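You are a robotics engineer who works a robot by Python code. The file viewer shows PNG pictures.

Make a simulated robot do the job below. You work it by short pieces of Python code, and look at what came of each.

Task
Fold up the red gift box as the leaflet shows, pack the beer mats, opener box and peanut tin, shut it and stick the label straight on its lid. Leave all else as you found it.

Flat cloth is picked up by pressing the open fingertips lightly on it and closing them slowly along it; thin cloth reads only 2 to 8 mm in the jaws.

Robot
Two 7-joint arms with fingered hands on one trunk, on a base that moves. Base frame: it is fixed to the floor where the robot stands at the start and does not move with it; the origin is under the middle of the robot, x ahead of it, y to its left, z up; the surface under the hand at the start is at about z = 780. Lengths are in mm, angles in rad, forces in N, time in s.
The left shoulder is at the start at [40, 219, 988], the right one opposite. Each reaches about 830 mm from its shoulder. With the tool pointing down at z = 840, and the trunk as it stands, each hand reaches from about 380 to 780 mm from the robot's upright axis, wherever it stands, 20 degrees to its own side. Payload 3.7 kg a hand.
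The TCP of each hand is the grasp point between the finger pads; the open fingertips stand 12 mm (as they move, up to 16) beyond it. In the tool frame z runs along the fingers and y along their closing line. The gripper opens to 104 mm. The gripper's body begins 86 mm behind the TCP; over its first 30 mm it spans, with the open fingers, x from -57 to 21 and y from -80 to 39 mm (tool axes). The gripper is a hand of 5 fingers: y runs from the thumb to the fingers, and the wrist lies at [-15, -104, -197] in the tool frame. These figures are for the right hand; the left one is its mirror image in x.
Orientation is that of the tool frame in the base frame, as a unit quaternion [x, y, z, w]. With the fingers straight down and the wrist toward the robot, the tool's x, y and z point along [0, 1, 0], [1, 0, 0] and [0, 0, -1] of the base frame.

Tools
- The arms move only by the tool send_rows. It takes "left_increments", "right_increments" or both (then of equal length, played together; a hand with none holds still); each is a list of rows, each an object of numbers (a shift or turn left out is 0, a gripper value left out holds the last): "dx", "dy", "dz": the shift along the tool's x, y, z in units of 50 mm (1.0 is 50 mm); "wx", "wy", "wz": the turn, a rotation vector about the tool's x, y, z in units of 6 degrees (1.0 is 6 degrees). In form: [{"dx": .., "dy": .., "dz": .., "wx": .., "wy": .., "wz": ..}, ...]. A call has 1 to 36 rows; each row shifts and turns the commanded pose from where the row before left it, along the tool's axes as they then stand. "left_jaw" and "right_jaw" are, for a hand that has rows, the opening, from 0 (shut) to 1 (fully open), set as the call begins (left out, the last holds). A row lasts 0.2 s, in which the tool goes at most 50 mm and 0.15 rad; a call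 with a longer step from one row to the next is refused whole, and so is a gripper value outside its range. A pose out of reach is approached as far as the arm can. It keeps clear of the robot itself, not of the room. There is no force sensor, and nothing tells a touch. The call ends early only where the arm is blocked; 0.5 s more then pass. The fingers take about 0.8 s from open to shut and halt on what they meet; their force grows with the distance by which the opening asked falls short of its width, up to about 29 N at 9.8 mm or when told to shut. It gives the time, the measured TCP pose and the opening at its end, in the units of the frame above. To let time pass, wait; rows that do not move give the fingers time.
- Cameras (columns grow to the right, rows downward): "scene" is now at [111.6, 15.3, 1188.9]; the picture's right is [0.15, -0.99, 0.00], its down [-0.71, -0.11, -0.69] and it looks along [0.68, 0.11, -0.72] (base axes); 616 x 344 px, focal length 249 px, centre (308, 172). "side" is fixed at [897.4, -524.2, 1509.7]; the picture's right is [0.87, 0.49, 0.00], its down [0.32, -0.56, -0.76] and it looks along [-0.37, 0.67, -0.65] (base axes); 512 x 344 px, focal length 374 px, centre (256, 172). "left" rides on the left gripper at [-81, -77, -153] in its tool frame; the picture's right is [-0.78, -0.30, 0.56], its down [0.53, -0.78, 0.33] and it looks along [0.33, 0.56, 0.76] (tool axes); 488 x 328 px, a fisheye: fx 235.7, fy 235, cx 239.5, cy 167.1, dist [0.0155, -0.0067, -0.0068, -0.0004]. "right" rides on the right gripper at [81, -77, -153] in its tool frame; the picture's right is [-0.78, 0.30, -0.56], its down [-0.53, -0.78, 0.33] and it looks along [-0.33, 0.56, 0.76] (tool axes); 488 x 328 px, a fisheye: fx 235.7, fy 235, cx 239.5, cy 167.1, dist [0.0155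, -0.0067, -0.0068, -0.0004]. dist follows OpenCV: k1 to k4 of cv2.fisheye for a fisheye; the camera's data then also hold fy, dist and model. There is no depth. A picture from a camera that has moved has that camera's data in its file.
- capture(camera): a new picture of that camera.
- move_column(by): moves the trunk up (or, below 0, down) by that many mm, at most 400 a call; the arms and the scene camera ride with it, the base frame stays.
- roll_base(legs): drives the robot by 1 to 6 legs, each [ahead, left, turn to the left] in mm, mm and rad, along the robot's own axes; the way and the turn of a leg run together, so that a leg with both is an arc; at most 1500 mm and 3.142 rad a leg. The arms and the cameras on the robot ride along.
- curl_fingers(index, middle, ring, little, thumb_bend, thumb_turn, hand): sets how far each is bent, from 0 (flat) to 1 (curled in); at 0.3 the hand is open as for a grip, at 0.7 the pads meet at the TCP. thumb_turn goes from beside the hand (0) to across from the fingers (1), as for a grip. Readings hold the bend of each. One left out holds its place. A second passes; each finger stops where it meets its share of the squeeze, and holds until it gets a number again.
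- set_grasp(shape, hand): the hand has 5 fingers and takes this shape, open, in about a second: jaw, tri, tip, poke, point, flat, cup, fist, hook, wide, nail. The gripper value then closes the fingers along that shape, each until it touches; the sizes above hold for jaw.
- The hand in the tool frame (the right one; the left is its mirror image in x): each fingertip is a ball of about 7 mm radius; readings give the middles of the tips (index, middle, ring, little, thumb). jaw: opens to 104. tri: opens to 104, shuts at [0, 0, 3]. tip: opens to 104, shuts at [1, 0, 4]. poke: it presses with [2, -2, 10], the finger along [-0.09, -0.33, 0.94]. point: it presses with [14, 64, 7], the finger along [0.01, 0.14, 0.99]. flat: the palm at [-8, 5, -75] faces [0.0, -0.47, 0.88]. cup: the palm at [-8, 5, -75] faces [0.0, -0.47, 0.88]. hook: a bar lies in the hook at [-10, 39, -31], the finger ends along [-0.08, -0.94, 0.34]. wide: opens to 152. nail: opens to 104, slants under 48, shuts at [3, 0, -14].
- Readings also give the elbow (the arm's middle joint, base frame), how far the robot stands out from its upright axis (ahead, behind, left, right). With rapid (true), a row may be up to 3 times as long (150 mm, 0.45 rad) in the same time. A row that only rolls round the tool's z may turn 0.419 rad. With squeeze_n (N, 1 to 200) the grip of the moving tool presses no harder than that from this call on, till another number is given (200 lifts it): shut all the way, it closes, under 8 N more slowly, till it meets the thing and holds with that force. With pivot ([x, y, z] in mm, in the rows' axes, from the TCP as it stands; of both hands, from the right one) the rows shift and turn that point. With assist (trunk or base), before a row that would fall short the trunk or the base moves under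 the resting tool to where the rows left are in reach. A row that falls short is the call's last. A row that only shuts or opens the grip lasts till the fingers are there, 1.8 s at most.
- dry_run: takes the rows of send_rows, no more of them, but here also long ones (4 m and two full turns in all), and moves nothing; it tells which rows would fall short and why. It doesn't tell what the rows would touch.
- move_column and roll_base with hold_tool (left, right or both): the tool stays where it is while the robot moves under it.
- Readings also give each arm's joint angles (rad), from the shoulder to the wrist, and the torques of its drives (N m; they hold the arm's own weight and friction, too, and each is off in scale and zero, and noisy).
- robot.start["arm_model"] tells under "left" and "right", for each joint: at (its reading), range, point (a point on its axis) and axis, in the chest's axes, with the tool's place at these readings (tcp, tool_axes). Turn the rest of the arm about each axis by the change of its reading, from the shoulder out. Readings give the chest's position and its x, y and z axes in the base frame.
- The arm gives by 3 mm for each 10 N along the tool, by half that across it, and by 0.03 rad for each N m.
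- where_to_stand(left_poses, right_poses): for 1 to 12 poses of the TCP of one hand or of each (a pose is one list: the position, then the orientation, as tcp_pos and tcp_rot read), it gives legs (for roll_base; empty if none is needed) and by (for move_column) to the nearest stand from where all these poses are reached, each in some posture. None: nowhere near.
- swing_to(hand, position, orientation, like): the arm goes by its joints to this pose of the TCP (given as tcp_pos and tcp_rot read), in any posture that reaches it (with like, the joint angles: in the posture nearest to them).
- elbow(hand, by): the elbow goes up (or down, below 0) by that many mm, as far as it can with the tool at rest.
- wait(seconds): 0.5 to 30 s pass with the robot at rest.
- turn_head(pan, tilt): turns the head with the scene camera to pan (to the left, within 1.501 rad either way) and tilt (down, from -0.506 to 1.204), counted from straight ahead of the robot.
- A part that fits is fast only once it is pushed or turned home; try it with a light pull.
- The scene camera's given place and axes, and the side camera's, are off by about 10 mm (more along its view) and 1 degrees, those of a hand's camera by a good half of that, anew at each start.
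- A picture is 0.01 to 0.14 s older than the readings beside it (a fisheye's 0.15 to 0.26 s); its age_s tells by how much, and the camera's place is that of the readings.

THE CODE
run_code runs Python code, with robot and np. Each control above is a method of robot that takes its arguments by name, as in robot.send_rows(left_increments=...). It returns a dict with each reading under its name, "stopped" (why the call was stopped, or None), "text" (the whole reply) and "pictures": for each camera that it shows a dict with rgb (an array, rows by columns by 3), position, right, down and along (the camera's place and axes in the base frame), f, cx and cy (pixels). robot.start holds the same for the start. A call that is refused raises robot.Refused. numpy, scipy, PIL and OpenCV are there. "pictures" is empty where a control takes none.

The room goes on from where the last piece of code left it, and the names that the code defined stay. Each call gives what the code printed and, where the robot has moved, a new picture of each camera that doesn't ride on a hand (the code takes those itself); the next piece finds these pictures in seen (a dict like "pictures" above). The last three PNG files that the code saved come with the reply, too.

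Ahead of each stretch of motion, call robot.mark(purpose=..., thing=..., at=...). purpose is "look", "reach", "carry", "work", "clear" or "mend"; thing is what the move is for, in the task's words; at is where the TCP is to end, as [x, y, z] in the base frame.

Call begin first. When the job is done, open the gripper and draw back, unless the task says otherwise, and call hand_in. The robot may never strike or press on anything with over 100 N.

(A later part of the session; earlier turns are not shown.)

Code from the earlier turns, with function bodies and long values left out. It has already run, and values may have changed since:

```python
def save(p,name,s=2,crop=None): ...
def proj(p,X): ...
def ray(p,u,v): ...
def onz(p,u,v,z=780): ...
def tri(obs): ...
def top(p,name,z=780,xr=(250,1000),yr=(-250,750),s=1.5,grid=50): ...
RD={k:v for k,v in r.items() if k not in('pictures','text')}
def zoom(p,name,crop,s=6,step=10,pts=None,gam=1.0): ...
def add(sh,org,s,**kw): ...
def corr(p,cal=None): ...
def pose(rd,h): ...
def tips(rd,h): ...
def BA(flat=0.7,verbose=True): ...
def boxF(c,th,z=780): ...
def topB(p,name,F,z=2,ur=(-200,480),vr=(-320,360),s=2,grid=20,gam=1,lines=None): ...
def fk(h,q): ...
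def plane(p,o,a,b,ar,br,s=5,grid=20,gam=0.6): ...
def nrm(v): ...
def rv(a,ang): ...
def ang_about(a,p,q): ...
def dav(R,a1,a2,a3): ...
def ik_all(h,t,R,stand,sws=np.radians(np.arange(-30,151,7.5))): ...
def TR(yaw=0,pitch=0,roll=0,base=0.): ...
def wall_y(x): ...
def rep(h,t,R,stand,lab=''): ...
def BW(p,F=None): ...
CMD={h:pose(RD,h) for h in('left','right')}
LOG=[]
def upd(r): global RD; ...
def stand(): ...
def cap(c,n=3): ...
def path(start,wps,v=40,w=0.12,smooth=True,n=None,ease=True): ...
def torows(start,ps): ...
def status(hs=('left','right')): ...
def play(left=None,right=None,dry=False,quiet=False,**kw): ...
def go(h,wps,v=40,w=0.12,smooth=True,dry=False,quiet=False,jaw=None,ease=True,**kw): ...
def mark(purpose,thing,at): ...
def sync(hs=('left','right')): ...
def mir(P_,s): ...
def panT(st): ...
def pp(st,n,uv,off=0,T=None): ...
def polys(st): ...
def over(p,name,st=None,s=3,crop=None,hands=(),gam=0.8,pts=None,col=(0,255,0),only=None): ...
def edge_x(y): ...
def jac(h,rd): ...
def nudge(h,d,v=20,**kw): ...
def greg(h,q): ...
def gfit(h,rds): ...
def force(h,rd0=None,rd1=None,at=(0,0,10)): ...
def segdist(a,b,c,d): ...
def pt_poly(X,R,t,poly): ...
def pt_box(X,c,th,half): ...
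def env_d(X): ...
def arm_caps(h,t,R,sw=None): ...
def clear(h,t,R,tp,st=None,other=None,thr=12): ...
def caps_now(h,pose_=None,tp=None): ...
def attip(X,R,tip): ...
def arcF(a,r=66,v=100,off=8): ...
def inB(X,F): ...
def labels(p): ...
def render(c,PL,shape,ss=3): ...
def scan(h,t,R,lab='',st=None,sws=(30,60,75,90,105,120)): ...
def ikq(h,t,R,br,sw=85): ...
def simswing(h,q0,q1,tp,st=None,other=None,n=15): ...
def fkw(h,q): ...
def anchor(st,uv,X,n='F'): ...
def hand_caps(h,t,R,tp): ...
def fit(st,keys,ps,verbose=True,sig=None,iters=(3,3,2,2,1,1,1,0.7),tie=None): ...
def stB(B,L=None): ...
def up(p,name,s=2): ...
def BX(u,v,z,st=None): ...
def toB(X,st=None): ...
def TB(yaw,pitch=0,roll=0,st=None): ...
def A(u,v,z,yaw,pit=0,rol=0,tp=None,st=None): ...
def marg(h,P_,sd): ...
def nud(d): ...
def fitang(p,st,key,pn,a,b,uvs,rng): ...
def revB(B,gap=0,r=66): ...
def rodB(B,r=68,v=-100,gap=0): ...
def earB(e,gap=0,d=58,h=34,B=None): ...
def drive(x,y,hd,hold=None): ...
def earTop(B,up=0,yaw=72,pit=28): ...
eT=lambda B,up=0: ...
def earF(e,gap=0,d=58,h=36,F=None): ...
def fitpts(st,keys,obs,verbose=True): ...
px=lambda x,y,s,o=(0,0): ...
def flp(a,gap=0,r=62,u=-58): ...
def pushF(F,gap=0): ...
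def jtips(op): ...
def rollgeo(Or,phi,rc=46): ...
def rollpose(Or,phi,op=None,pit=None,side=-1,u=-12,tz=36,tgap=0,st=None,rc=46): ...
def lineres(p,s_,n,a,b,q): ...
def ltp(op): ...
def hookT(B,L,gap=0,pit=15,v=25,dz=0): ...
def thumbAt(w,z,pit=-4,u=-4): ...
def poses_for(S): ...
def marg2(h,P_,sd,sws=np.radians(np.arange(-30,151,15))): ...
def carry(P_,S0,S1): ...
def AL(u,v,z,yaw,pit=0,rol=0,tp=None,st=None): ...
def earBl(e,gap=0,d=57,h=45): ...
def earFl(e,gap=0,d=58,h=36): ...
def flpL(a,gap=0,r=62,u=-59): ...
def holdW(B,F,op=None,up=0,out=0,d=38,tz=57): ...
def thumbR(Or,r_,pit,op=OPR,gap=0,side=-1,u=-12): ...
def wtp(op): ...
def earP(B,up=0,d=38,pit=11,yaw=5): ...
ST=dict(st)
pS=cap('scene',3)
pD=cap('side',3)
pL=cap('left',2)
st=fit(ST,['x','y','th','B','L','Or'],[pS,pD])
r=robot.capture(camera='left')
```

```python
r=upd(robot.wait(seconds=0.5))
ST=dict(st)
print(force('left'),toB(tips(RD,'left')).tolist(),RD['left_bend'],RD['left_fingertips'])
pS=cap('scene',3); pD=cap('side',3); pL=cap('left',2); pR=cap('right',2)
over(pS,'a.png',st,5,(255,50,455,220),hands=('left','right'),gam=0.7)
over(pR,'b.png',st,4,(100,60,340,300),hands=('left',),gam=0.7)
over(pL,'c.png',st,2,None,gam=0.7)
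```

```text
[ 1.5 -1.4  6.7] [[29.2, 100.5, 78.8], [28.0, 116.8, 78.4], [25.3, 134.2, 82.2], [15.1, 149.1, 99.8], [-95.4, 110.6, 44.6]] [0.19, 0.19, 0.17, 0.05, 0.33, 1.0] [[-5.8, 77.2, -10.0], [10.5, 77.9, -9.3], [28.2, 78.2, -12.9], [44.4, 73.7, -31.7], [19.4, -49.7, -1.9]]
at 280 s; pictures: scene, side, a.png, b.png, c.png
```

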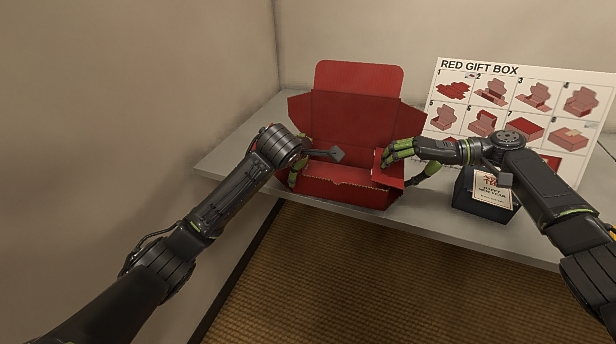

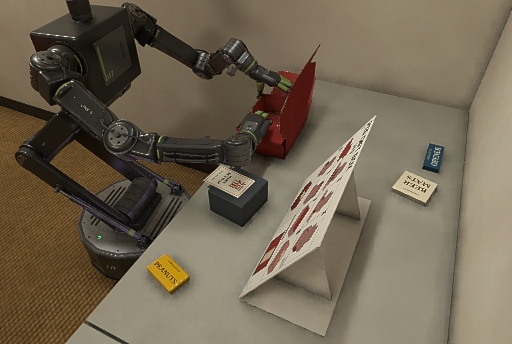

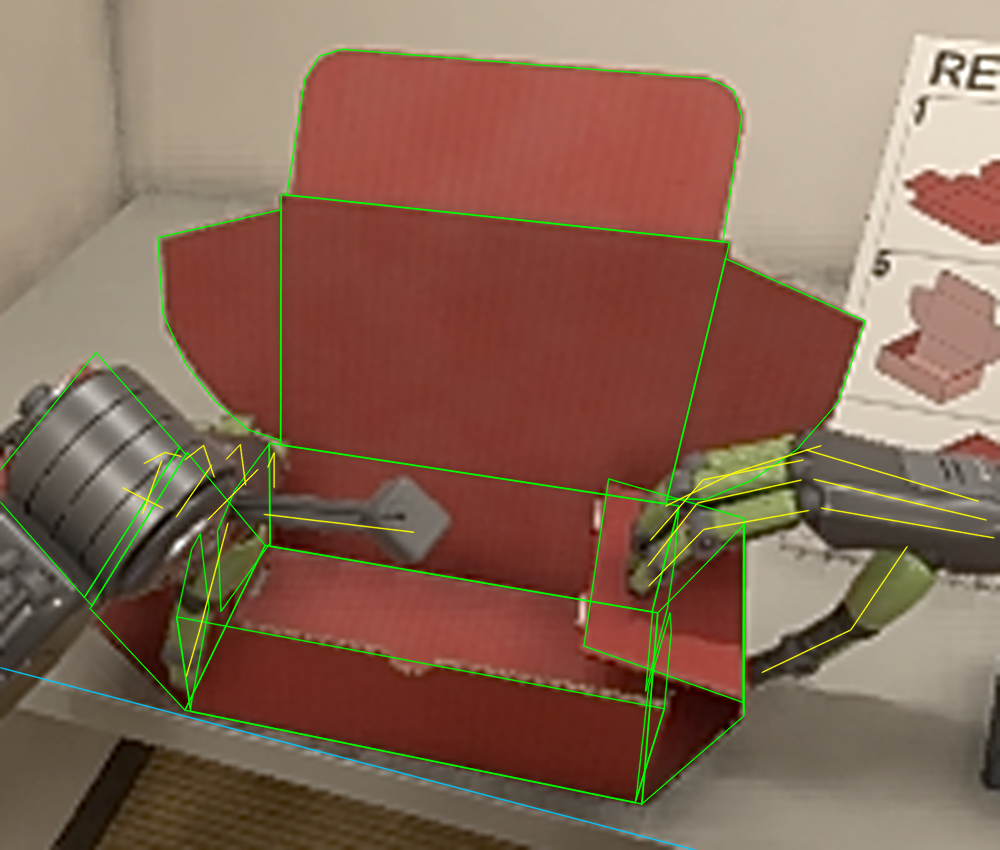

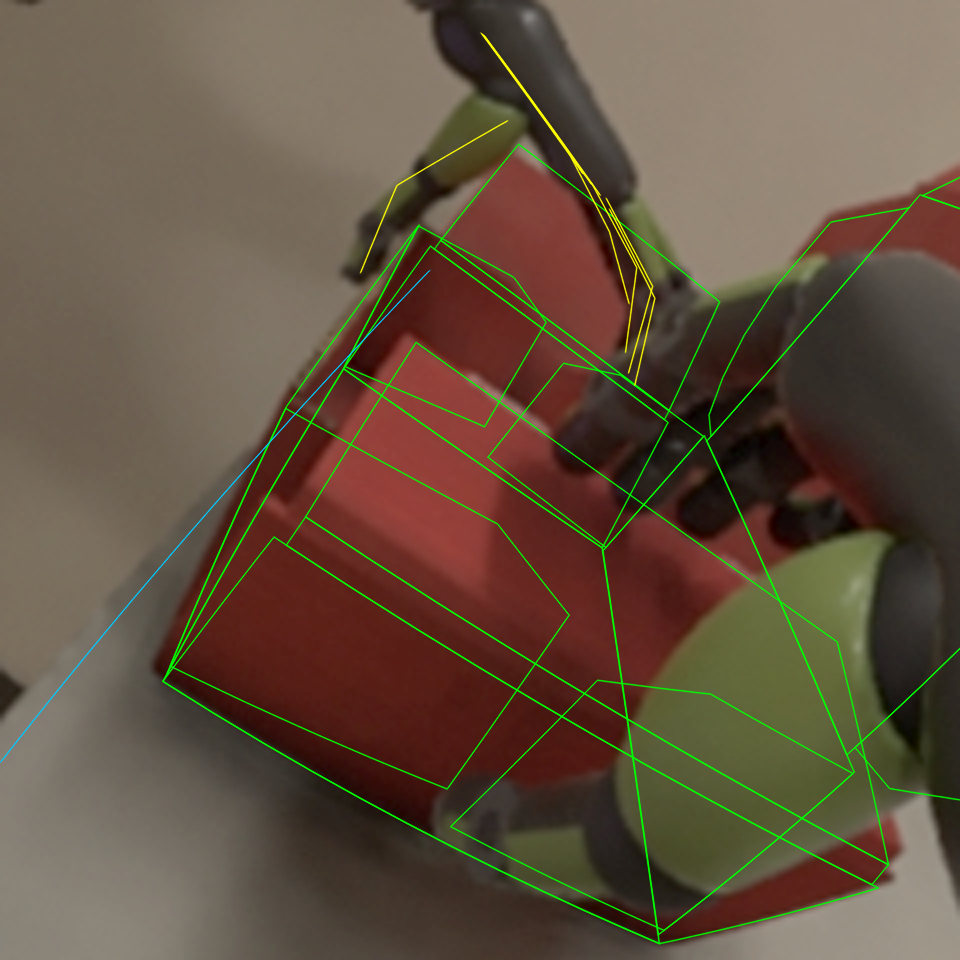

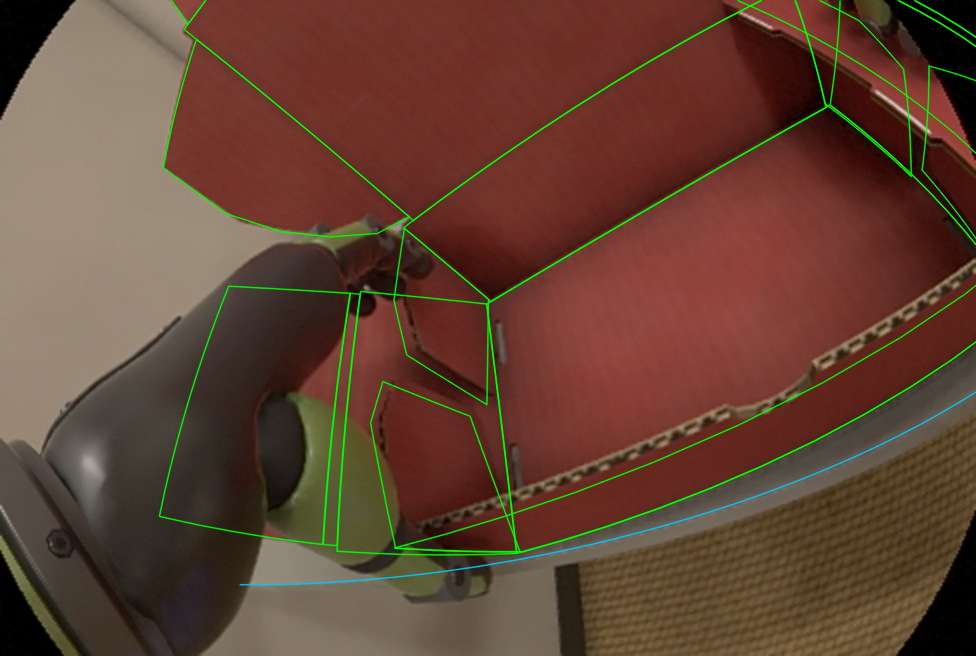

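```python
seen_=set()
for r_ in LOG:
    for h in('left','right'):
        if h+'_bend' in r_:
            k=(h,r_[h+'_shape'],tuple(r_[h+'_bend'][4:]))
            if k not in seen_: seen_.add(k);print(k,r_[h+'_fingertips'][4],r_[h+'_width'])
uvs=np.array([(440,522),(600,462),(720,412),(830,358),(960,268)])/2
print(fitang(pL,ST,'F','F',(-153,-117),(-153,117),uvs,np.arange(75,95,0.5)))
uvs=np.array([(250,627),(350,645),(500,672),(640,695)])/5+[255,50]
print(fitang(pS,ST,'F','F',(-153,-117),(-153,117),uvs,np.arange(75,95,0.5)))
```

```text
('left', 'jaw', (0.3, 0.97)) [-0.7, -59.5, 2.7] 103.5
('right', 'jaw', (0.3, 0.97)) [-0.2, -58.6, 2.0] 103.5
('left', 'jaw', (0.27, 0.97)) [0.2, -60.4, 1.9] 99.4
('left', 'jaw', (0.63, 1.0)) [-1.7, -9.9, -0.7] 24.1
('left', 'jaw', (0.59, 1.0)) [0.0, -20.4, 2.2] 27.5
('right', 'fingers', (0.33, 0.97)) [-0.2, -58.6, 2.0] 120.4
('left', 'jaw', (0.61, 1.0)) [-0.9, -21.2, 3.2] 25.2
('right', 'fingers', (0.3, 0.97)) [0.0, -59.8, 1.5] 143.6
('left', 'jaw', (0.6, 1.0)) [-0.9, -21.2, 3.2] 25.5
('right', 'fingers', (0.32, 0.6)) [58.5, -58.7, -12.2] 147.0
('right', 'fingers', (0.35, 0.02)) [109.2, -27.8, -79.7] 152.0
('right', 'fingers', (0.84, 0.04)) [87.2, 20.1, -57.1] 96.7
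('right', 'fingers', (1.0, 0.84)) [21.1, 34.2, -30.9] 47.8
('right', 'fingers', (1.0, 0.87)) [17.1, 36.3, -33.5] 45.9
('left', 'jaw', (0.56, 1.0)) [0.0, -26.2, 4.3] 36.6
('left', 'jaw', (0.69, 1.0)) [0.2, -10.7, 2.3] 0.6
('left', 'jaw', (0.7, 1.0)) [-1.1, -6.8, 3.1] 0.4
('left', 'jaw', (0.71, 1.0)) [-0.1, -6.7, 3.2] 0.4
('left', 'jaw', (0.51, 1.0)) [0.2, -31.9, 3.1] 44.0
('left', 'jaw', (0.33, 0.97)) [0.1, -59.9, 1.2] 98.4
('left', 'jaw', (0.57, 1.0)) [-0.2, -23.8, 3.0] 33.2
('left', 'jaw', (0.58, 1.0)) [-0.2, -23.8, 3.0] 31.3
('right', 'hook', (0.76, 0.15)) [47.8, 49.6, -42.7] 40.2
('right', 'fingers', (0.33, 0.14)) [101.1, -27.3, -55.0] 101.9
('left', 'jaw', (0.68, 1.0)) [-1.8, -8.2, 1.8] 0.1
('right', 'fingers', (0.34, 0.14)) [103.4, -37.7, -60.5] 110.7
('left', 'jaw', (0.13, 0.97)) [-0.3, -59.1, 2.2] 98.7
('left', 'jaw', (0.32, 0.97)) [0.4, -59.4, 0.4] 101.7
('left', 'jaw', (0.35, 0.97)) [-0.1, -59.3, 1.0] 97.3
('right', 'fingers', (0.98, 0.17)) [37.1, 37.5, -41.6] 32.0
('right', 'fingers', (1.0, 0.89)) [14.8, 36.2, -33.8] 47.0
('left', 'jaw', (0.15, 0.97)) [-0.3, -60.8, 1.4] 101.4
('right', 'jaw', (0.32, 0.96)) [1.1, -56.0, 3.3] 94.2
('right', 'jaw', (0.44, 0.99)) [-0.7, -39.6, 2.6] 66.7
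('right', 'jaw', (0.5, 1.0)) [0.1, -36.6, 2.9] 58.8
('right', 'jaw', (0.51, 1.0)) [-0.3, -31.7, 2.1] 50.4
('left', 'jaw', (0.53, 1.0)) [-0.2, -29.7, 3.4] 51.8
('left', 'jaw', (0.54, 1.0)) [-0.2, -29.7, 3.4] 41.7
('right', 'jaw', (0.53, 1.0)) [-0.4, -29.9, 2.9] 46.3
('right', 'jaw', (0.55, 1.0)) [-0.4, -25.5, 1.9] 40.9
('right', 'jaw', (0.58, 1.0)) [0.5, -19.7, 1.9] 32.7
('right', 'jaw', (0.61, 1.0)) [-0.3, -18.2, 1.7] 27.3
('right', 'fingers', (0.7, 1.0)) [-0.8, -21.6, 6.1] 23.3
('right', 'jaw', (0.54, 1.0)) [-0.8, -30.2, 3.1] 44.2
('left', 'jaw', (0.47, 0.99)) [0.4, -38.3, 2.8] 61.0
('right', 'jaw', (0.33, 0.97)) [-0.3, -59.8, 2.3] 104.0
('left', 'fingers', (1.0, 0.78)) [-16.1, 36.1, -33.4] 37.5
('left', 'fingers', (1.0, 0.89)) [-15.2, 36.2, -33.9] 46.2
('left', 'wide', (0.0, 0.82)) [-1.8, -80.3, -11.6] 127.3
('left', 'wide', (0.0, 1.0)) [-1.0, -82.4, -15.5] 151.2
('right', 'jaw', (0.45, 0.99)) [0.6, -41.5, 3.1] 65.4
('left', 'wide', (0.38, 0.99)) [0.0, -63.2, 0.5] 111.5
('left', 'wide', (0.38, 0.97)) [0.0, -63.2, 0.5] 111.5
('left', 'fingers', (0.1, 1.0)) [20.2, -52.1, -0.7] 117.2
('left', 'fingers', (0.33, 1.0)) [19.4, -49.7, -1.9] 115.0
(np.float64(1.3088312537366629), np.float64(85.0))
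(np.float64(0.38641944891546487), np.float64(83.5))
at 280 s; pictures: none, as the robot has not moved
```

```python
r=upd(robot.curl_fingers(thumb_bend=0.5,thumb_turn=1.0,hand='left'))
r=upd(robot.wait(seconds=0.5))
print(force('left'),toB(tips(RD,'left')).tolist(),RD['left_bend'],RD['left_fingertips'])
pS=cap('scene',3); pD=cap('side',3); pL=cap('left',2); pR=cap('right',2)
st=fit(dict(ST,F=89),['x','y','th','B','L','Or'],[pS,pD])
over(pS,'a.png',st,5,(255,50,455,220),hands=('left','right'),gam=0.7)
over(pR,'b.png',st,4,(100,60,340,300),hands=('left',),gam=0.7)
over(pL,'c.png',st,2,None,gam=0.7)
```

```text
[ 1.5 -1.1  6.5] [[29.1, 100.8, 78.9], [27.9, 117.1, 78.5], [25.3, 134.5, 82.3], [15.0, 149.4, 99.9], [-97.0, 105.9, 42.1]] [0.19, 0.19, 0.17, 0.05, 0.11, 1.0] [[-5.8, 77.2, -10.0], [10.5, 77.9, -9.3], [28.2, 78.2, -12.9], [44.4, 73.7, -31.7], [14.5, -52.3, 0.1]]
{'x': 440.7, 'y': 416.6, 'th': 7.0, 'B': 90.9, 'L': -1.9, 'Or': 65.9}
at 282 s; pictures: scene, side, a.png, b.png, c.png
```

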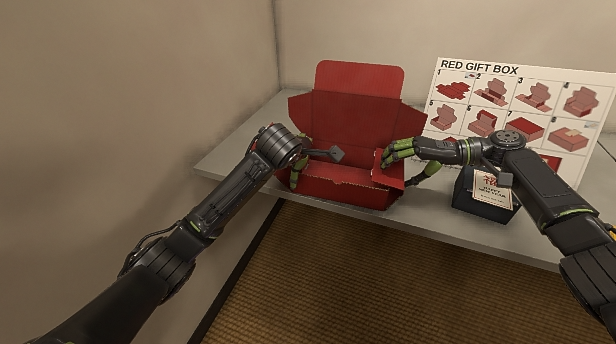

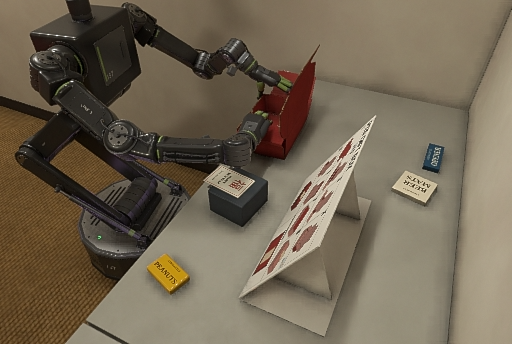

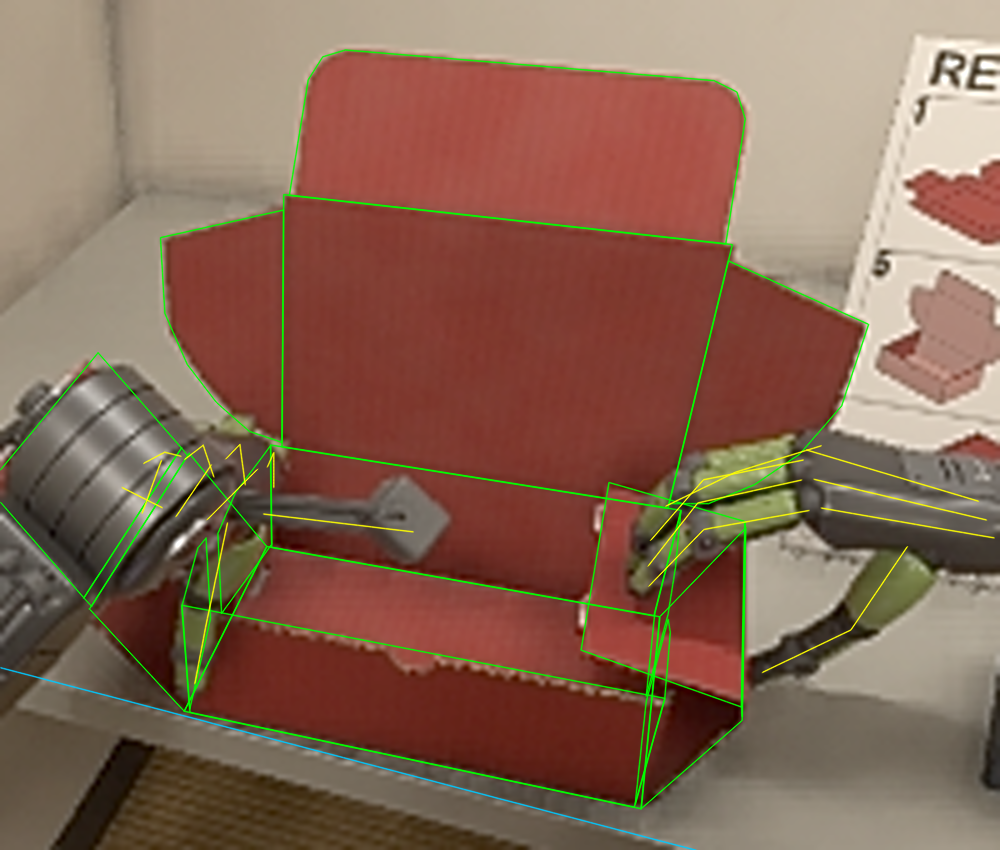

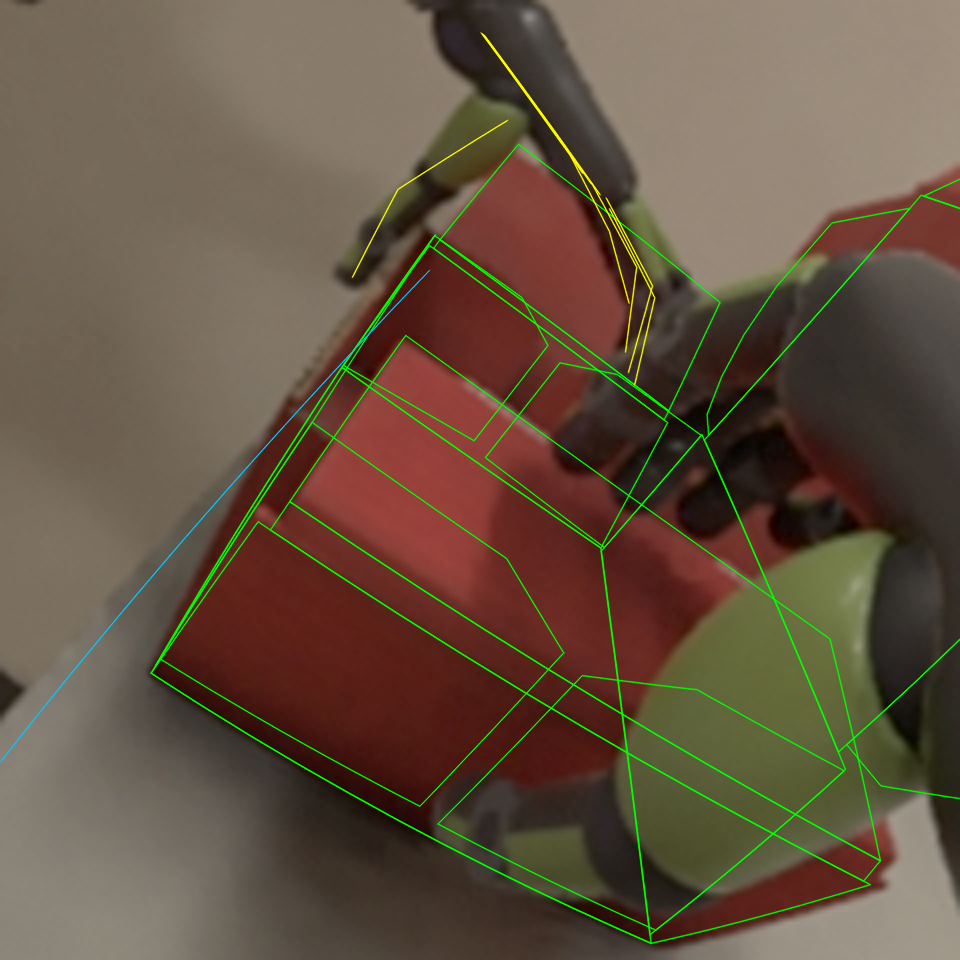

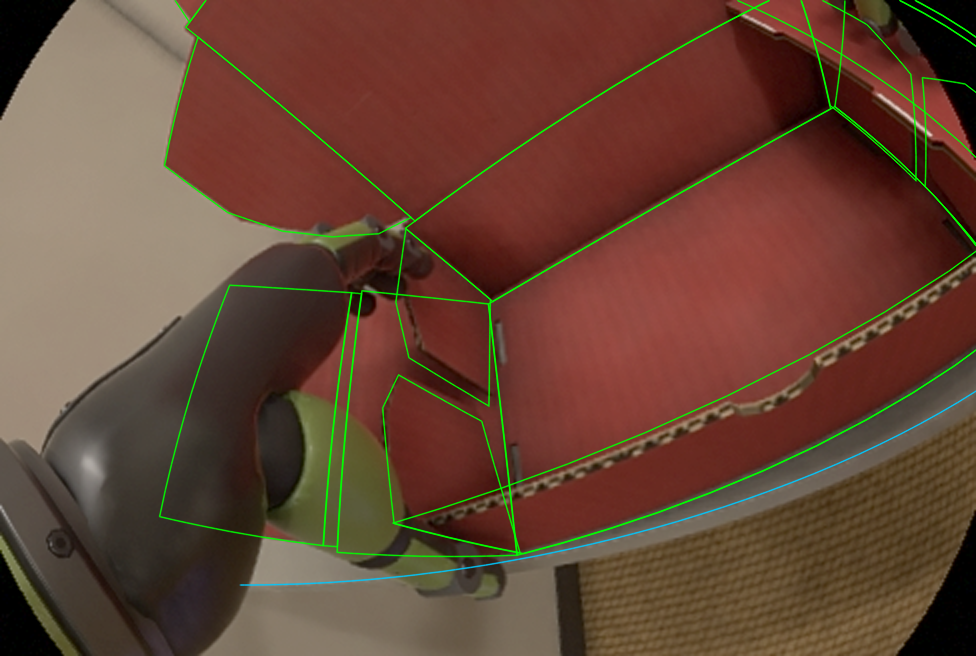

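```python
r=upd(robot.wait(seconds=1.0))
print(force('left'),toB(tips(RD,'left')).tolist(),RD['left_bend'],RD['left_fingertips'],RD['time'])
pL=cap('left',2); pR=cap('right',2); pD=cap('side',3)
zoom(pL,'a.png',(130,180,330,328),5,0,gam=0.6)
zoom(pR,'b.png',(160,60,280,180),8,0,gam=0.6)
zoom(pD,'c.png',(235,60,305,130),12,0,gam=0.6)
```

```text
[ 1.5 -1.2  6.7] [[29.1, 100.8, 78.9], [27.9, 117.1, 78.5], [25.3, 134.5, 82.3], [15.0, 149.4, 99.9], [-97.0, 105.9, 42.1]] [0.19, 0.19, 0.17, 0.05, 0.11, 1.0] [[-5.8, 77.2, -10.0], [10.5, 77.9, -9.3], [28.2, 78.2, -12.9], [44.4, 73.7, -31.7], [14.5, -52.3, 0.1]] 282.7
at 283 s; pictures: scene, side, a.png, b.png, c.png
```

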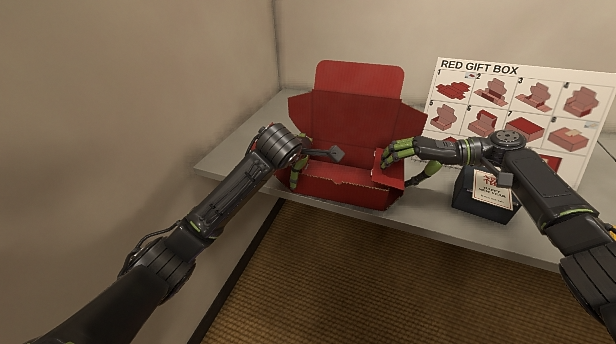

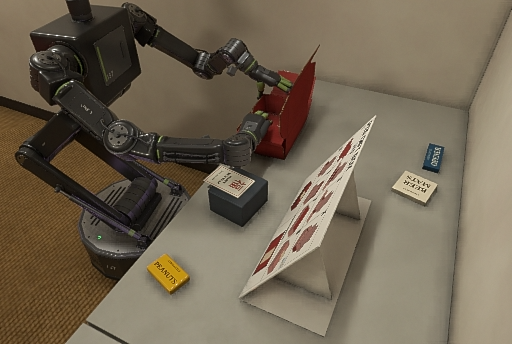

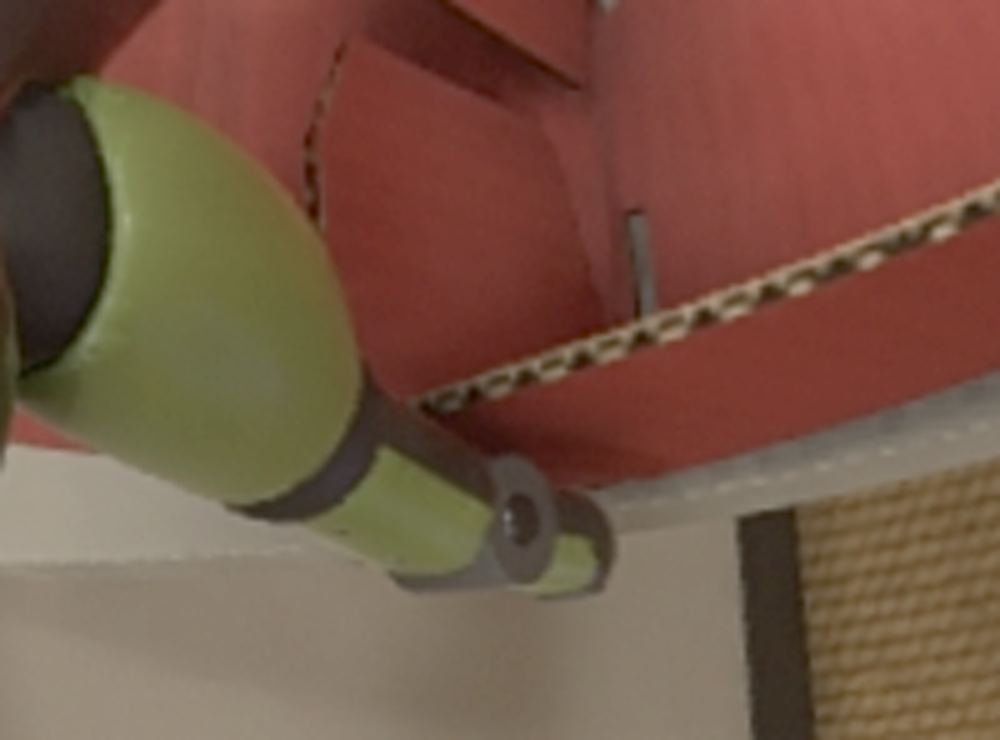

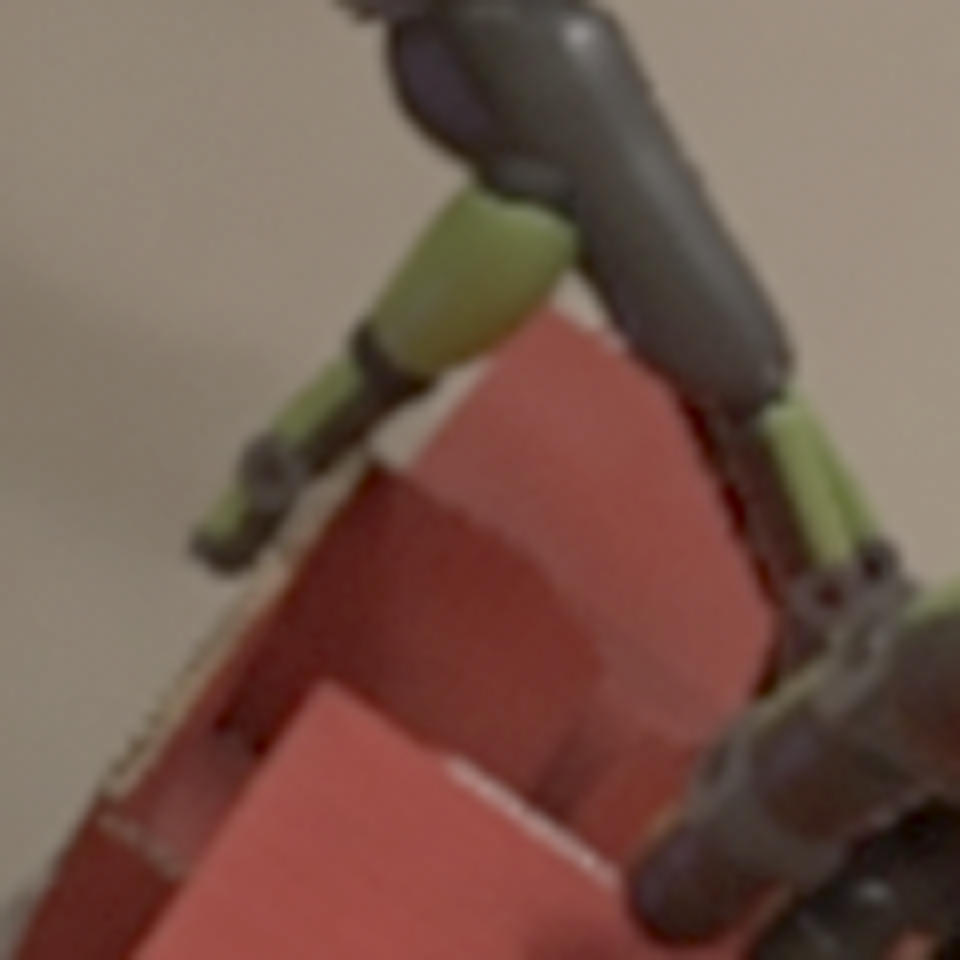

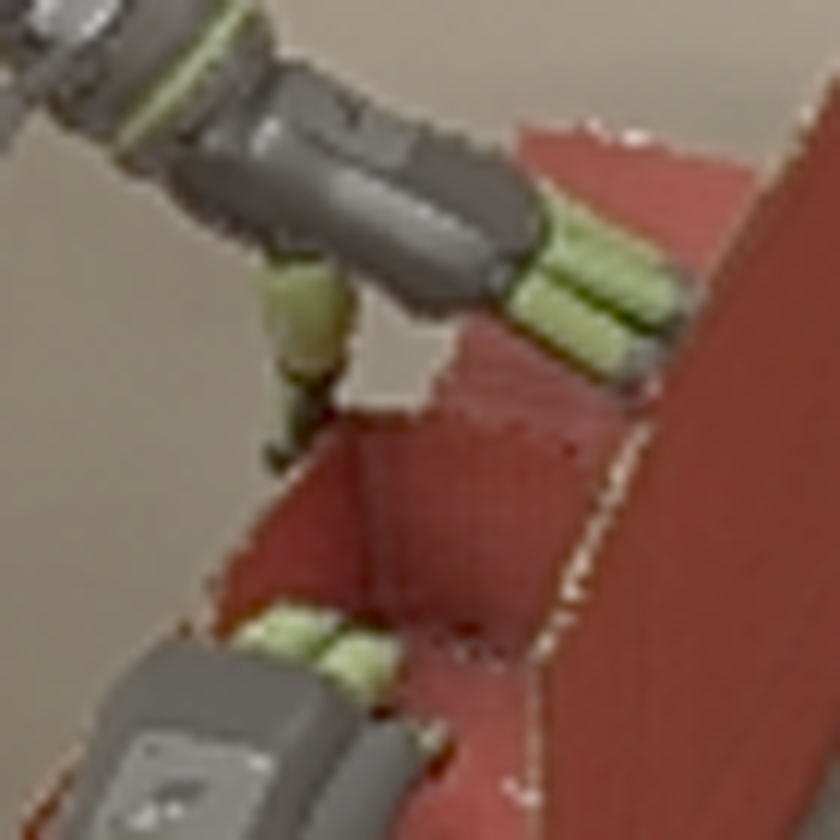

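```python
ST=dict(st,F=85)
for n,a,b in[('tip',(245,289),(188,128)),('IP',(233,283),(193.5,119.4)),('MCP',(196,271),(208,106)),('base',(135,225),(226,86))]:
    X=tri([(corr(pL),*a),(corr(pR),*b)]) if 0 else None
    ra=ray(corr(pL),*a);rb=ray(corr(pR),*b)
    oa=corr(pL)['position'];ob=corr(pR)['position']
    if isinstance(ra,tuple): ra=ra[1];rb=rb[1]
    s_=np.linalg.lstsq(np.stack([ra,-rb],1),np.array(ob)-oa,rcond=None)[0]
    X=oa+ra*s_[0];Y=ob+rb*s_[1];print(n,toB((X+Y)/2),np.linalg.norm(X-Y).round(1),np.round((X-pose(RD,'left')[0])@pose(RD,'left')[1],1))
print(toB(tips(RD,'left')))
uvs=np.array([(440,522),(600,462),(720,412),(830,358),(960,268)])/2
print(fitang(pL,ST,'F','F',(-153,-117),(-153,117),uvs,np.arange(75,95,0.5)))
```

```text
tip [-95.5 102.9  44.7] 1.3 [ 12.  -51.1  -2.5]
IP [-95.5  96.8  64.3] 2.8 [  6.1 -47.  -22.1]
MCP [-91.4  96.1  96.1] 2.0 [  5.2 -38.8 -51.8]
base [-87.   81.4 140.7] 0.3 [ -9.5 -26.2 -95.3]
[[ 30.3 101.6  78.9]
 [ 28.9 117.8  78.5]
 [ 26.1 135.3  82.3]
 [ 15.7 150.1  99.9]
 [-95.9 105.4  42.1]]
(np.float64(1.4881756160718573), np.float64(86.5))
at 283 s; pictures: none, as the robot has not moved
```

```python
r=upd(robot.curl_fingers(thumb_bend=0.48,hand='left'));print(r['text'][:300])
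print(force('left'),toB(tips(RD,'left')).tolist(),RD['left_bend'],RD['left_fingertips'],RD['time'])
r=upd(robot.wait(seconds=1.0))
print(force('left'),toB(tips(RD,'left')).tolist(),RD['left_bend'],RD['left_fingertips'],RD['time'])
pS=cap('scene',3); pD=cap('side',3); pL=cap('left',2); pR=cap('right',2)
st=fit(dict(ST,F=88),['x','y','th','B','L','Or'],[pS,pD])
over(pS,'a.png',st,5,(255,50,455,220),gam=0.7)
zoom(pR,'b.png',(140,60,300,240),6,0,gam=0.6)
over(pL,'c.png',st,2,None,gam=0.7)
```

```text
time: 283.8
left_tcp_pos: [385.9, 508.6, 834.0]
left_tcp_rot: [0.608, 0.787, 0.085, 0.063]
left_width: 126.7
left_shape: fingers
left_bend: [0.19, 0.19, 0.17, 0.05, 0.18, 1.0]
left_fingertips: [[-5.8, 77.2, -10.0], [10.5, 77.9, -9.3], [28.2, 78.2, -12.9], [44.4, 73.7, -31.7], [3.8, -64.2, -0.9]]
lef
[ 2.3 -0.9  6.5] [[30.5, 101.5, 78.9], [29.1, 117.8, 78.5], [26.3, 135.3, 82.3], [15.9, 150.0, 99.9], [-106.0, 93.2, 40.5]] [0.19, 0.19, 0.17, 0.05, 0.18, 1.0] [[-5.8, 77.2, -10.0], [10.5, 77.9, -9.3], [28.2, 78.2, -12.9], [44.4, 73.7, -31.7], [3.8, -64.2, -0.9]] 283.8
[ 1.8 -1.   6.9] [[30.5, 101.5, 78.9], [29.1, 117.8, 78.5], [26.3, 135.3, 82.3], [15.9, 150.0, 99.9], [-106.4, 94.5, 40.7]] [0.19, 0.19, 0.17, 0.05, 0.19, 1.0] [[-5.8, 77.2, -10.0], [10.5, 77.9, -9.3], [28.2, 78.2, -12.9], [44.4, 73.7, -31.7], [5.1, -64.4, -1.1]] 284.8
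{'x': 440.2, 'y': 416.6, 'th': 7.1, 'B': 91.0, 'L': -2.2, 'Or': 65.9}
at 285 s; pictures: scene, side, a.png, b.png, c.png
```

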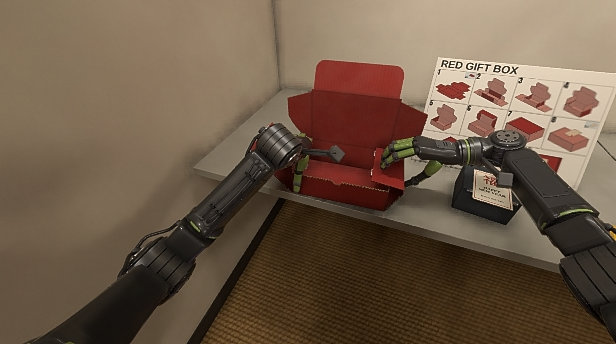

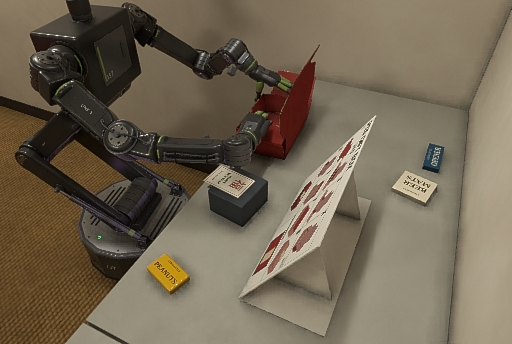

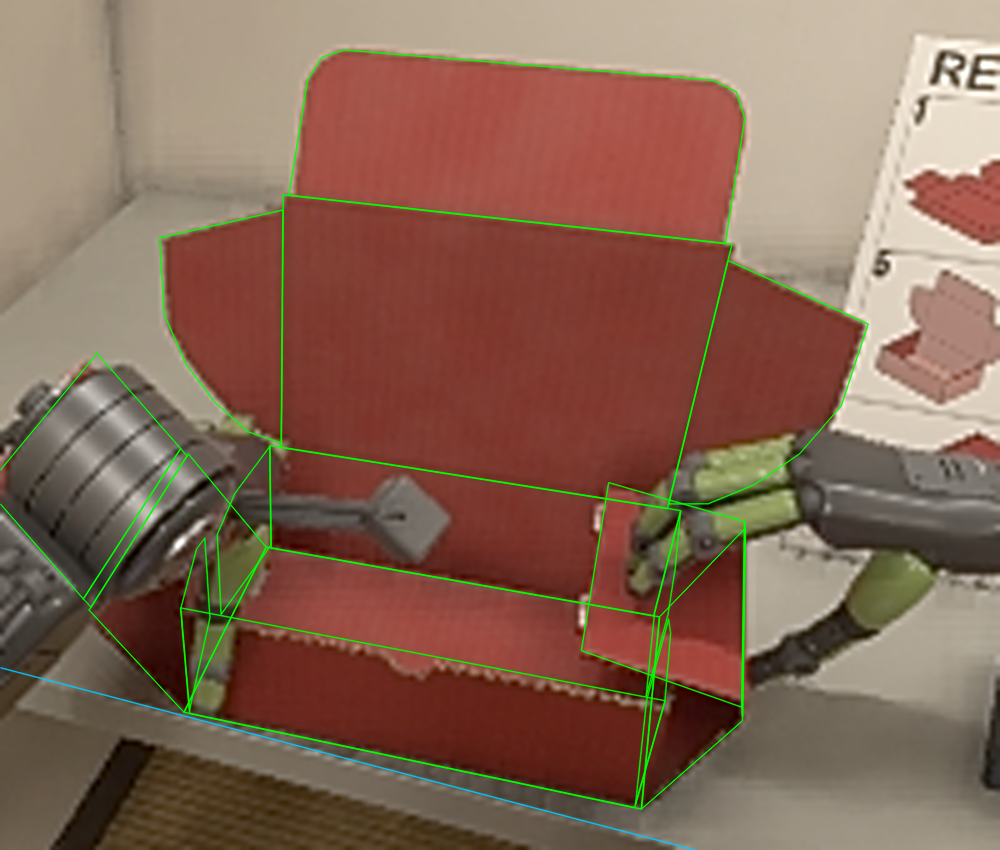

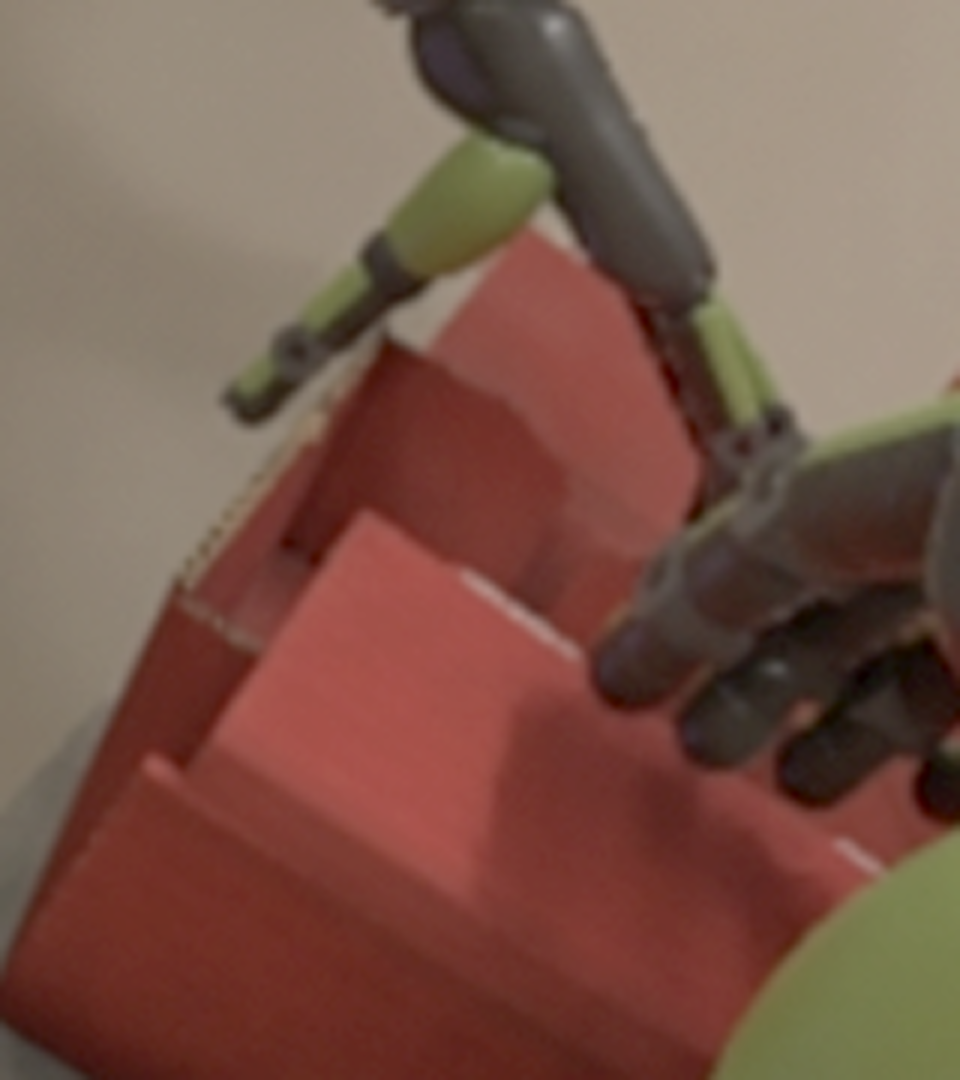

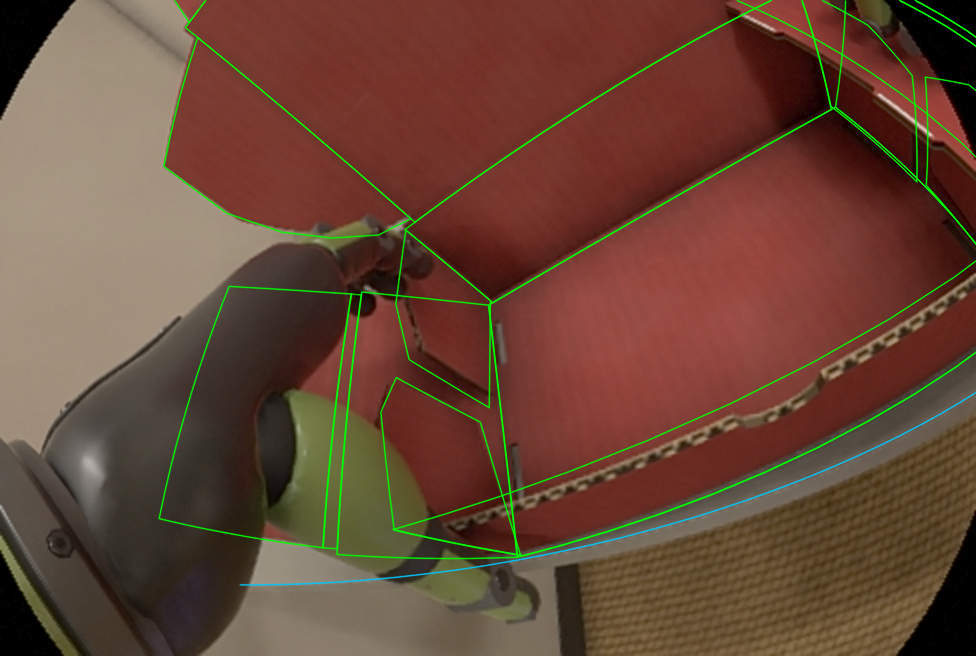

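```python
for r_ in LOG[-32:]:
    print(r_['time'],r_['left_shape'],r_['left_width'],r_['left_bend'],np.round(r_['left_fingertips'])[[0,1,2,4]].astype(int).tolist(),r_['left_tcp_pos'],force('left',None,r_))
```

```text
237.9 jaw 60.5 [0.46, 0.47, 0.47, 0.47, 0.47, 0.99] [[-6, 38, 4], [11, 36, 4], [26, 38, 0], [0, -38, 3]] [394.1, 592.3, 823.6] [-0.1  0.   0.6]
239.6 jaw 60.5 [0.46, 0.47, 0.47, 0.47, 0.47, 0.99] [[-6, 38, 4], [11, 36, 4], [26, 38, 0], [0, -38, 3]] [257.7, 684.5, 805.1] [-0.2 -0.1  1.2]
240.8 fingers 37.5 [0.12, 0.79, 0.78, 0.75, 1.0, 0.78] [[-10, 84, -12], [10, -6, -14], [25, -8, -15], [-16, 36, -33]] [258.2, 684.4, 804.9] [-0.   0.2  0.4]
242.7 fingers 46.2 [0.0, 0.9, 0.91, 0.86, 1.0, 0.89] [[-12, 95, -25], [10, -14, -39], [23, -17, -45], [-15, 36, -34]] [236.8, 639.4, 785.3] [ 0.3 -0.5 -0.5]
245.2 fingers 46.5 [0.0, 0.9, 0.9, 0.9, 1.0, 0.89] [[-4, 95, -24], [10, -14, -39], [24, -17, -44], [-15, 36, -34]] [355.3, 589.5, 783.4] [-0.3  0.2 -0.5]
246.8 fingers 46.9 [0.0, 0.9, 0.9, 0.9, 1.0, 0.89] [[-11, 97, -25], [10, -14, -39], [24, -17, -44], [-15, 36, -34]] [324.6, 642.1, 788.4] [0.  0.1 0.6]
247.7 fingers 46.9 [0.0, 0.9, 0.9, 0.9, 1.0, 0.89] [[-11, 97, -25], [10, -14, -39], [24, -17, -44], [-15, 36, -34]] [296.1, 636.6, 784.8] [0.1 0.4 0.5]
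249.0 fingers 46.9 [0.0, 0.9, 0.9, 0.9, 1.0, 0.89] [[-11, 97, -25], [10, -14, -39], [24, -17, -44], [-15, 36, -34]] [296.7, 636.8, 784.2] [ 0.4 -0.8 -0.3]
250.7 fingers 46.9 [0.0, 0.9, 0.9, 0.9, 1.0, 0.89] [[-11, 97, -25], [10, -14, -39], [24, -17, -44], [-15, 36, -34]] [213.1, 594.5, 744.0] [ 0.9 -0.1 -0.4]
252.0 fingers 46.9 [0.0, 0.9, 0.9, 0.9, 1.0, 0.89] [[-11, 97, -25], [10, -14, -39], [24, -17, -44], [-15, 36, -34]] [253.1, 580.2, 687.6] [ 2.9  0.  -1.2]
254.3 fingers 46.6 [0.0, 0.9, 0.9, 0.9, 1.0, 0.89] [[-12, 97, -25], [10, -14, -39], [24, -17, -44], [-15, 36, -34]] [258.3, 543.2, 778.9] [-0.6  1.   0.6]
258.2 fingers 46.2 [0.0, 0.9, 0.9, 0.9, 1.0, 0.89] [[-11, 96, -24], [10, -14, -39], [24, -17, -44], [-15, 36, -34]] [322.4, 561.9, 966.9] [-0.1 -0.6 -0.2]
259.1 wide 127.3 [0.15, 0.2, 0.17, 0.12, 0.0, 0.82] [[-6, 83, -14], [11, 77, -10], [29, 78, -13], [-2, -80, -12]] [322.0, 562.3, 966.7] [ 0.1 -0.2 -0.8]
261.5 wide 151.2 [0.15, 0.17, 0.13, 0.01, 0.0, 1.0] [[-6, 81, -13], [12, 82, -12], [28, 83, -16], [-1, -82, -16]] [322.1, 561.8, 967.2] [0.  0.1 0.4]
264.9 wide 149.9 [0.15, 0.17, 0.13, 0.01, 0.0, 1.0] [[-6, 81, -13], [12, 82, -12], [28, 83, -16], [0, -84, -15]] [378.4, 506.3, 856.9] [-1.7 -0.5  2.4]
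266.2 wide 150.0 [0.15, 0.17, 0.13, 0.01, 0.0, 1.0] [[-6, 81, -13], [12, 82, -12], [28, 83, -16], [2, -83, -15]] [377.0, 503.9, 847.1] [-7.1  0.4 13.9]
267.1 wide 148.5 [0.2, 0.19, 0.2, 0.14, 0.0, 1.0] [[-6, 76, -10], [11, 77, -10], [26, 74, -10], [2, -83, -15]] [378.1, 503.9, 847.8] [-5.2 -0.2  8.4]
267.8 wide 147.3 [0.2, 0.19, 0.2, 0.13, 0.0, 1.0] [[-6, 76, -10], [11, 77, -10], [26, 74, -10], [1, -81, -13]] [376.1, 505.6, 849.2] [-2.3 -0.4  4.8]
268.7 wide 144.9 [0.2, 0.2, 0.2, 0.13, 0.0, 1.0] [[-6, 76, -8], [11, 77, -10], [26, 74, -10], [0, -79, -12]] [374.1, 505.1, 850.0] [-1.1 -0.8  3.2]
270.8 wide 124.8 [0.27, 0.24, 0.27, 0.25, 0.0, 1.0] [[-6, 66, -2], [11, 70, -4], [27, 65, -4], [0, -68, -4]] [374.9, 505.0, 849.4] [-0.1  0.   2.1]
272.6 wide 111.5 [0.29, 0.28, 0.28, 0.32, 0.38, 0.99] [[-6, 61, 1], [12, 63, 3], [29, 64, -1], [0, -63, 0]] [374.5, 505.4, 848.0] [ 0.5  0.1 -0.6]
274.2 wide 111.5 [0.29, 0.28, 0.28, 0.31, 0.38, 0.97] [[-6, 61, 1], [12, 63, 3], [29, 64, -1], [0, -63, 0]] [374.5, 506.2, 869.2] [ 0.1 -0.  -0.4]
275.4 wide 142.4 [0.19, 0.19, 0.17, 0.05, 0.0, 1.0] [[-6, 77, -10], [12, 78, -7], [28, 78, -13], [0, -79, -10]] [403.7, 513.1, 856.7] [-0.6 -0.1  0.4]
277.5 wide 143.1 [0.19, 0.18, 0.17, 0.05, 0.0, 1.0] [[-6, 77, -10], [10, 80, -11], [28, 78, -13], [0, -79, -10]] [388.5, 509.5, 835.1] [ 1.6 -0.9  3.6]
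278.2 wide 143.0 [0.19, 0.19, 0.17, 0.05, 0.0, 1.0] [[-6, 77, -10], [12, 79, -10], [28, 78, -13], [0, -79, -10]] [386.0, 508.3, 833.8] [ 1.6 -1.4  6.6]
279.5 fingers 117.2 [0.19, 0.19, 0.17, 0.05, 0.1, 1.0] [[-6, 77, -10], [12, 79, -8], [28, 78, -13], [20, -52, -1]] [385.7, 508.3, 833.9] [ 1.5 -1.5  6.6]
280.0 fingers 115.0 [0.19, 0.19, 0.17, 0.05, 0.33, 1.0] [[-6, 77, -10], [10, 78, -9], [28, 78, -13], [19, -50, -2]] [385.8, 508.3, 833.9] [ 1.5 -1.4  6.7]
281.1 fingers 116.8 [0.19, 0.19, 0.17, 0.05, 0.33, 1.0] [[-6, 77, -10], [10, 78, -9], [28, 78, -13], [15, -53, 0]] [385.7, 508.5, 834.0] [ 1.1 -1.2  7. ]
281.7 fingers 116.4 [0.19, 0.19, 0.17, 0.05, 0.11, 1.0] [[-6, 77, -10], [10, 78, -9], [28, 78, -13], [14, -52, 0]] [385.7, 508.6, 834.0] [ 1.5 -1.1  6.5]
282.7 fingers 116.4 [0.19, 0.19, 0.17, 0.05, 0.11, 1.0] [[-6, 77, -10], [10, 78, -9], [28, 78, -13], [14, -52, 0]] [385.7, 508.6, 834.0] [ 1.5 -1.2  6.7]
283.8 fingers 126.7 [0.19, 0.19, 0.17, 0.05, 0.18, 1.0] [[-6, 77, -10], [10, 78, -9], [28, 78, -13], [4, -64, -1]] [385.9, 508.6, 834.0] [ 2.3 -0.9  6.5]
284.8 fingers 126.7 [0.19, 0.19, 0.17, 0.05, 0.19, 1.0] [[-6, 77, -10], [10, 78, -9], [28, 78, -13], [5, -64, -1]] [385.9, 508.6, 834.0] [ 1.8 -1.   6.9]
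at 285 s; pictures: none, as the robot has not moved
```

```python
ST=dict(st,F=83)
def midw(op): return np.array([11.5,np.interp(op,[60,98,111.5,125,143],[37,56,63,70,78.5]),np.interp(op,[60,98,111.5,125,143],[4,4,2.5,-2.5,-9])])
RL=CMD['left'][1];PIN=CMD['left'][0]+RL@midw(143)
mark('work','front and back walls of the gift box',PIN-RL@midw(104))
for op in(131,):
    play(left=path(CMD['left'],[(PIN-RL@midw(op),RL)],n=3),left_jaw=op/152,quiet=True)
    print(op,RD['time'],RD['left_shape'],RD['left_width'],force('left'),toB(tips(RD,'left'))[[1,4]].tolist(),np.round(RD['left_fingertips'])[[1,4]].tolist())
```

```text
131 285.7 wide 131.3 [ 0.9 -0.6  8.3] [[32.0, 118.7, 78.1], [-108.3, 90.0, 49.5]] [[11.0, 72.0, -3.0], [0.0, -73.0, -6.0]]
at 286 s; pictures: scene, side
```

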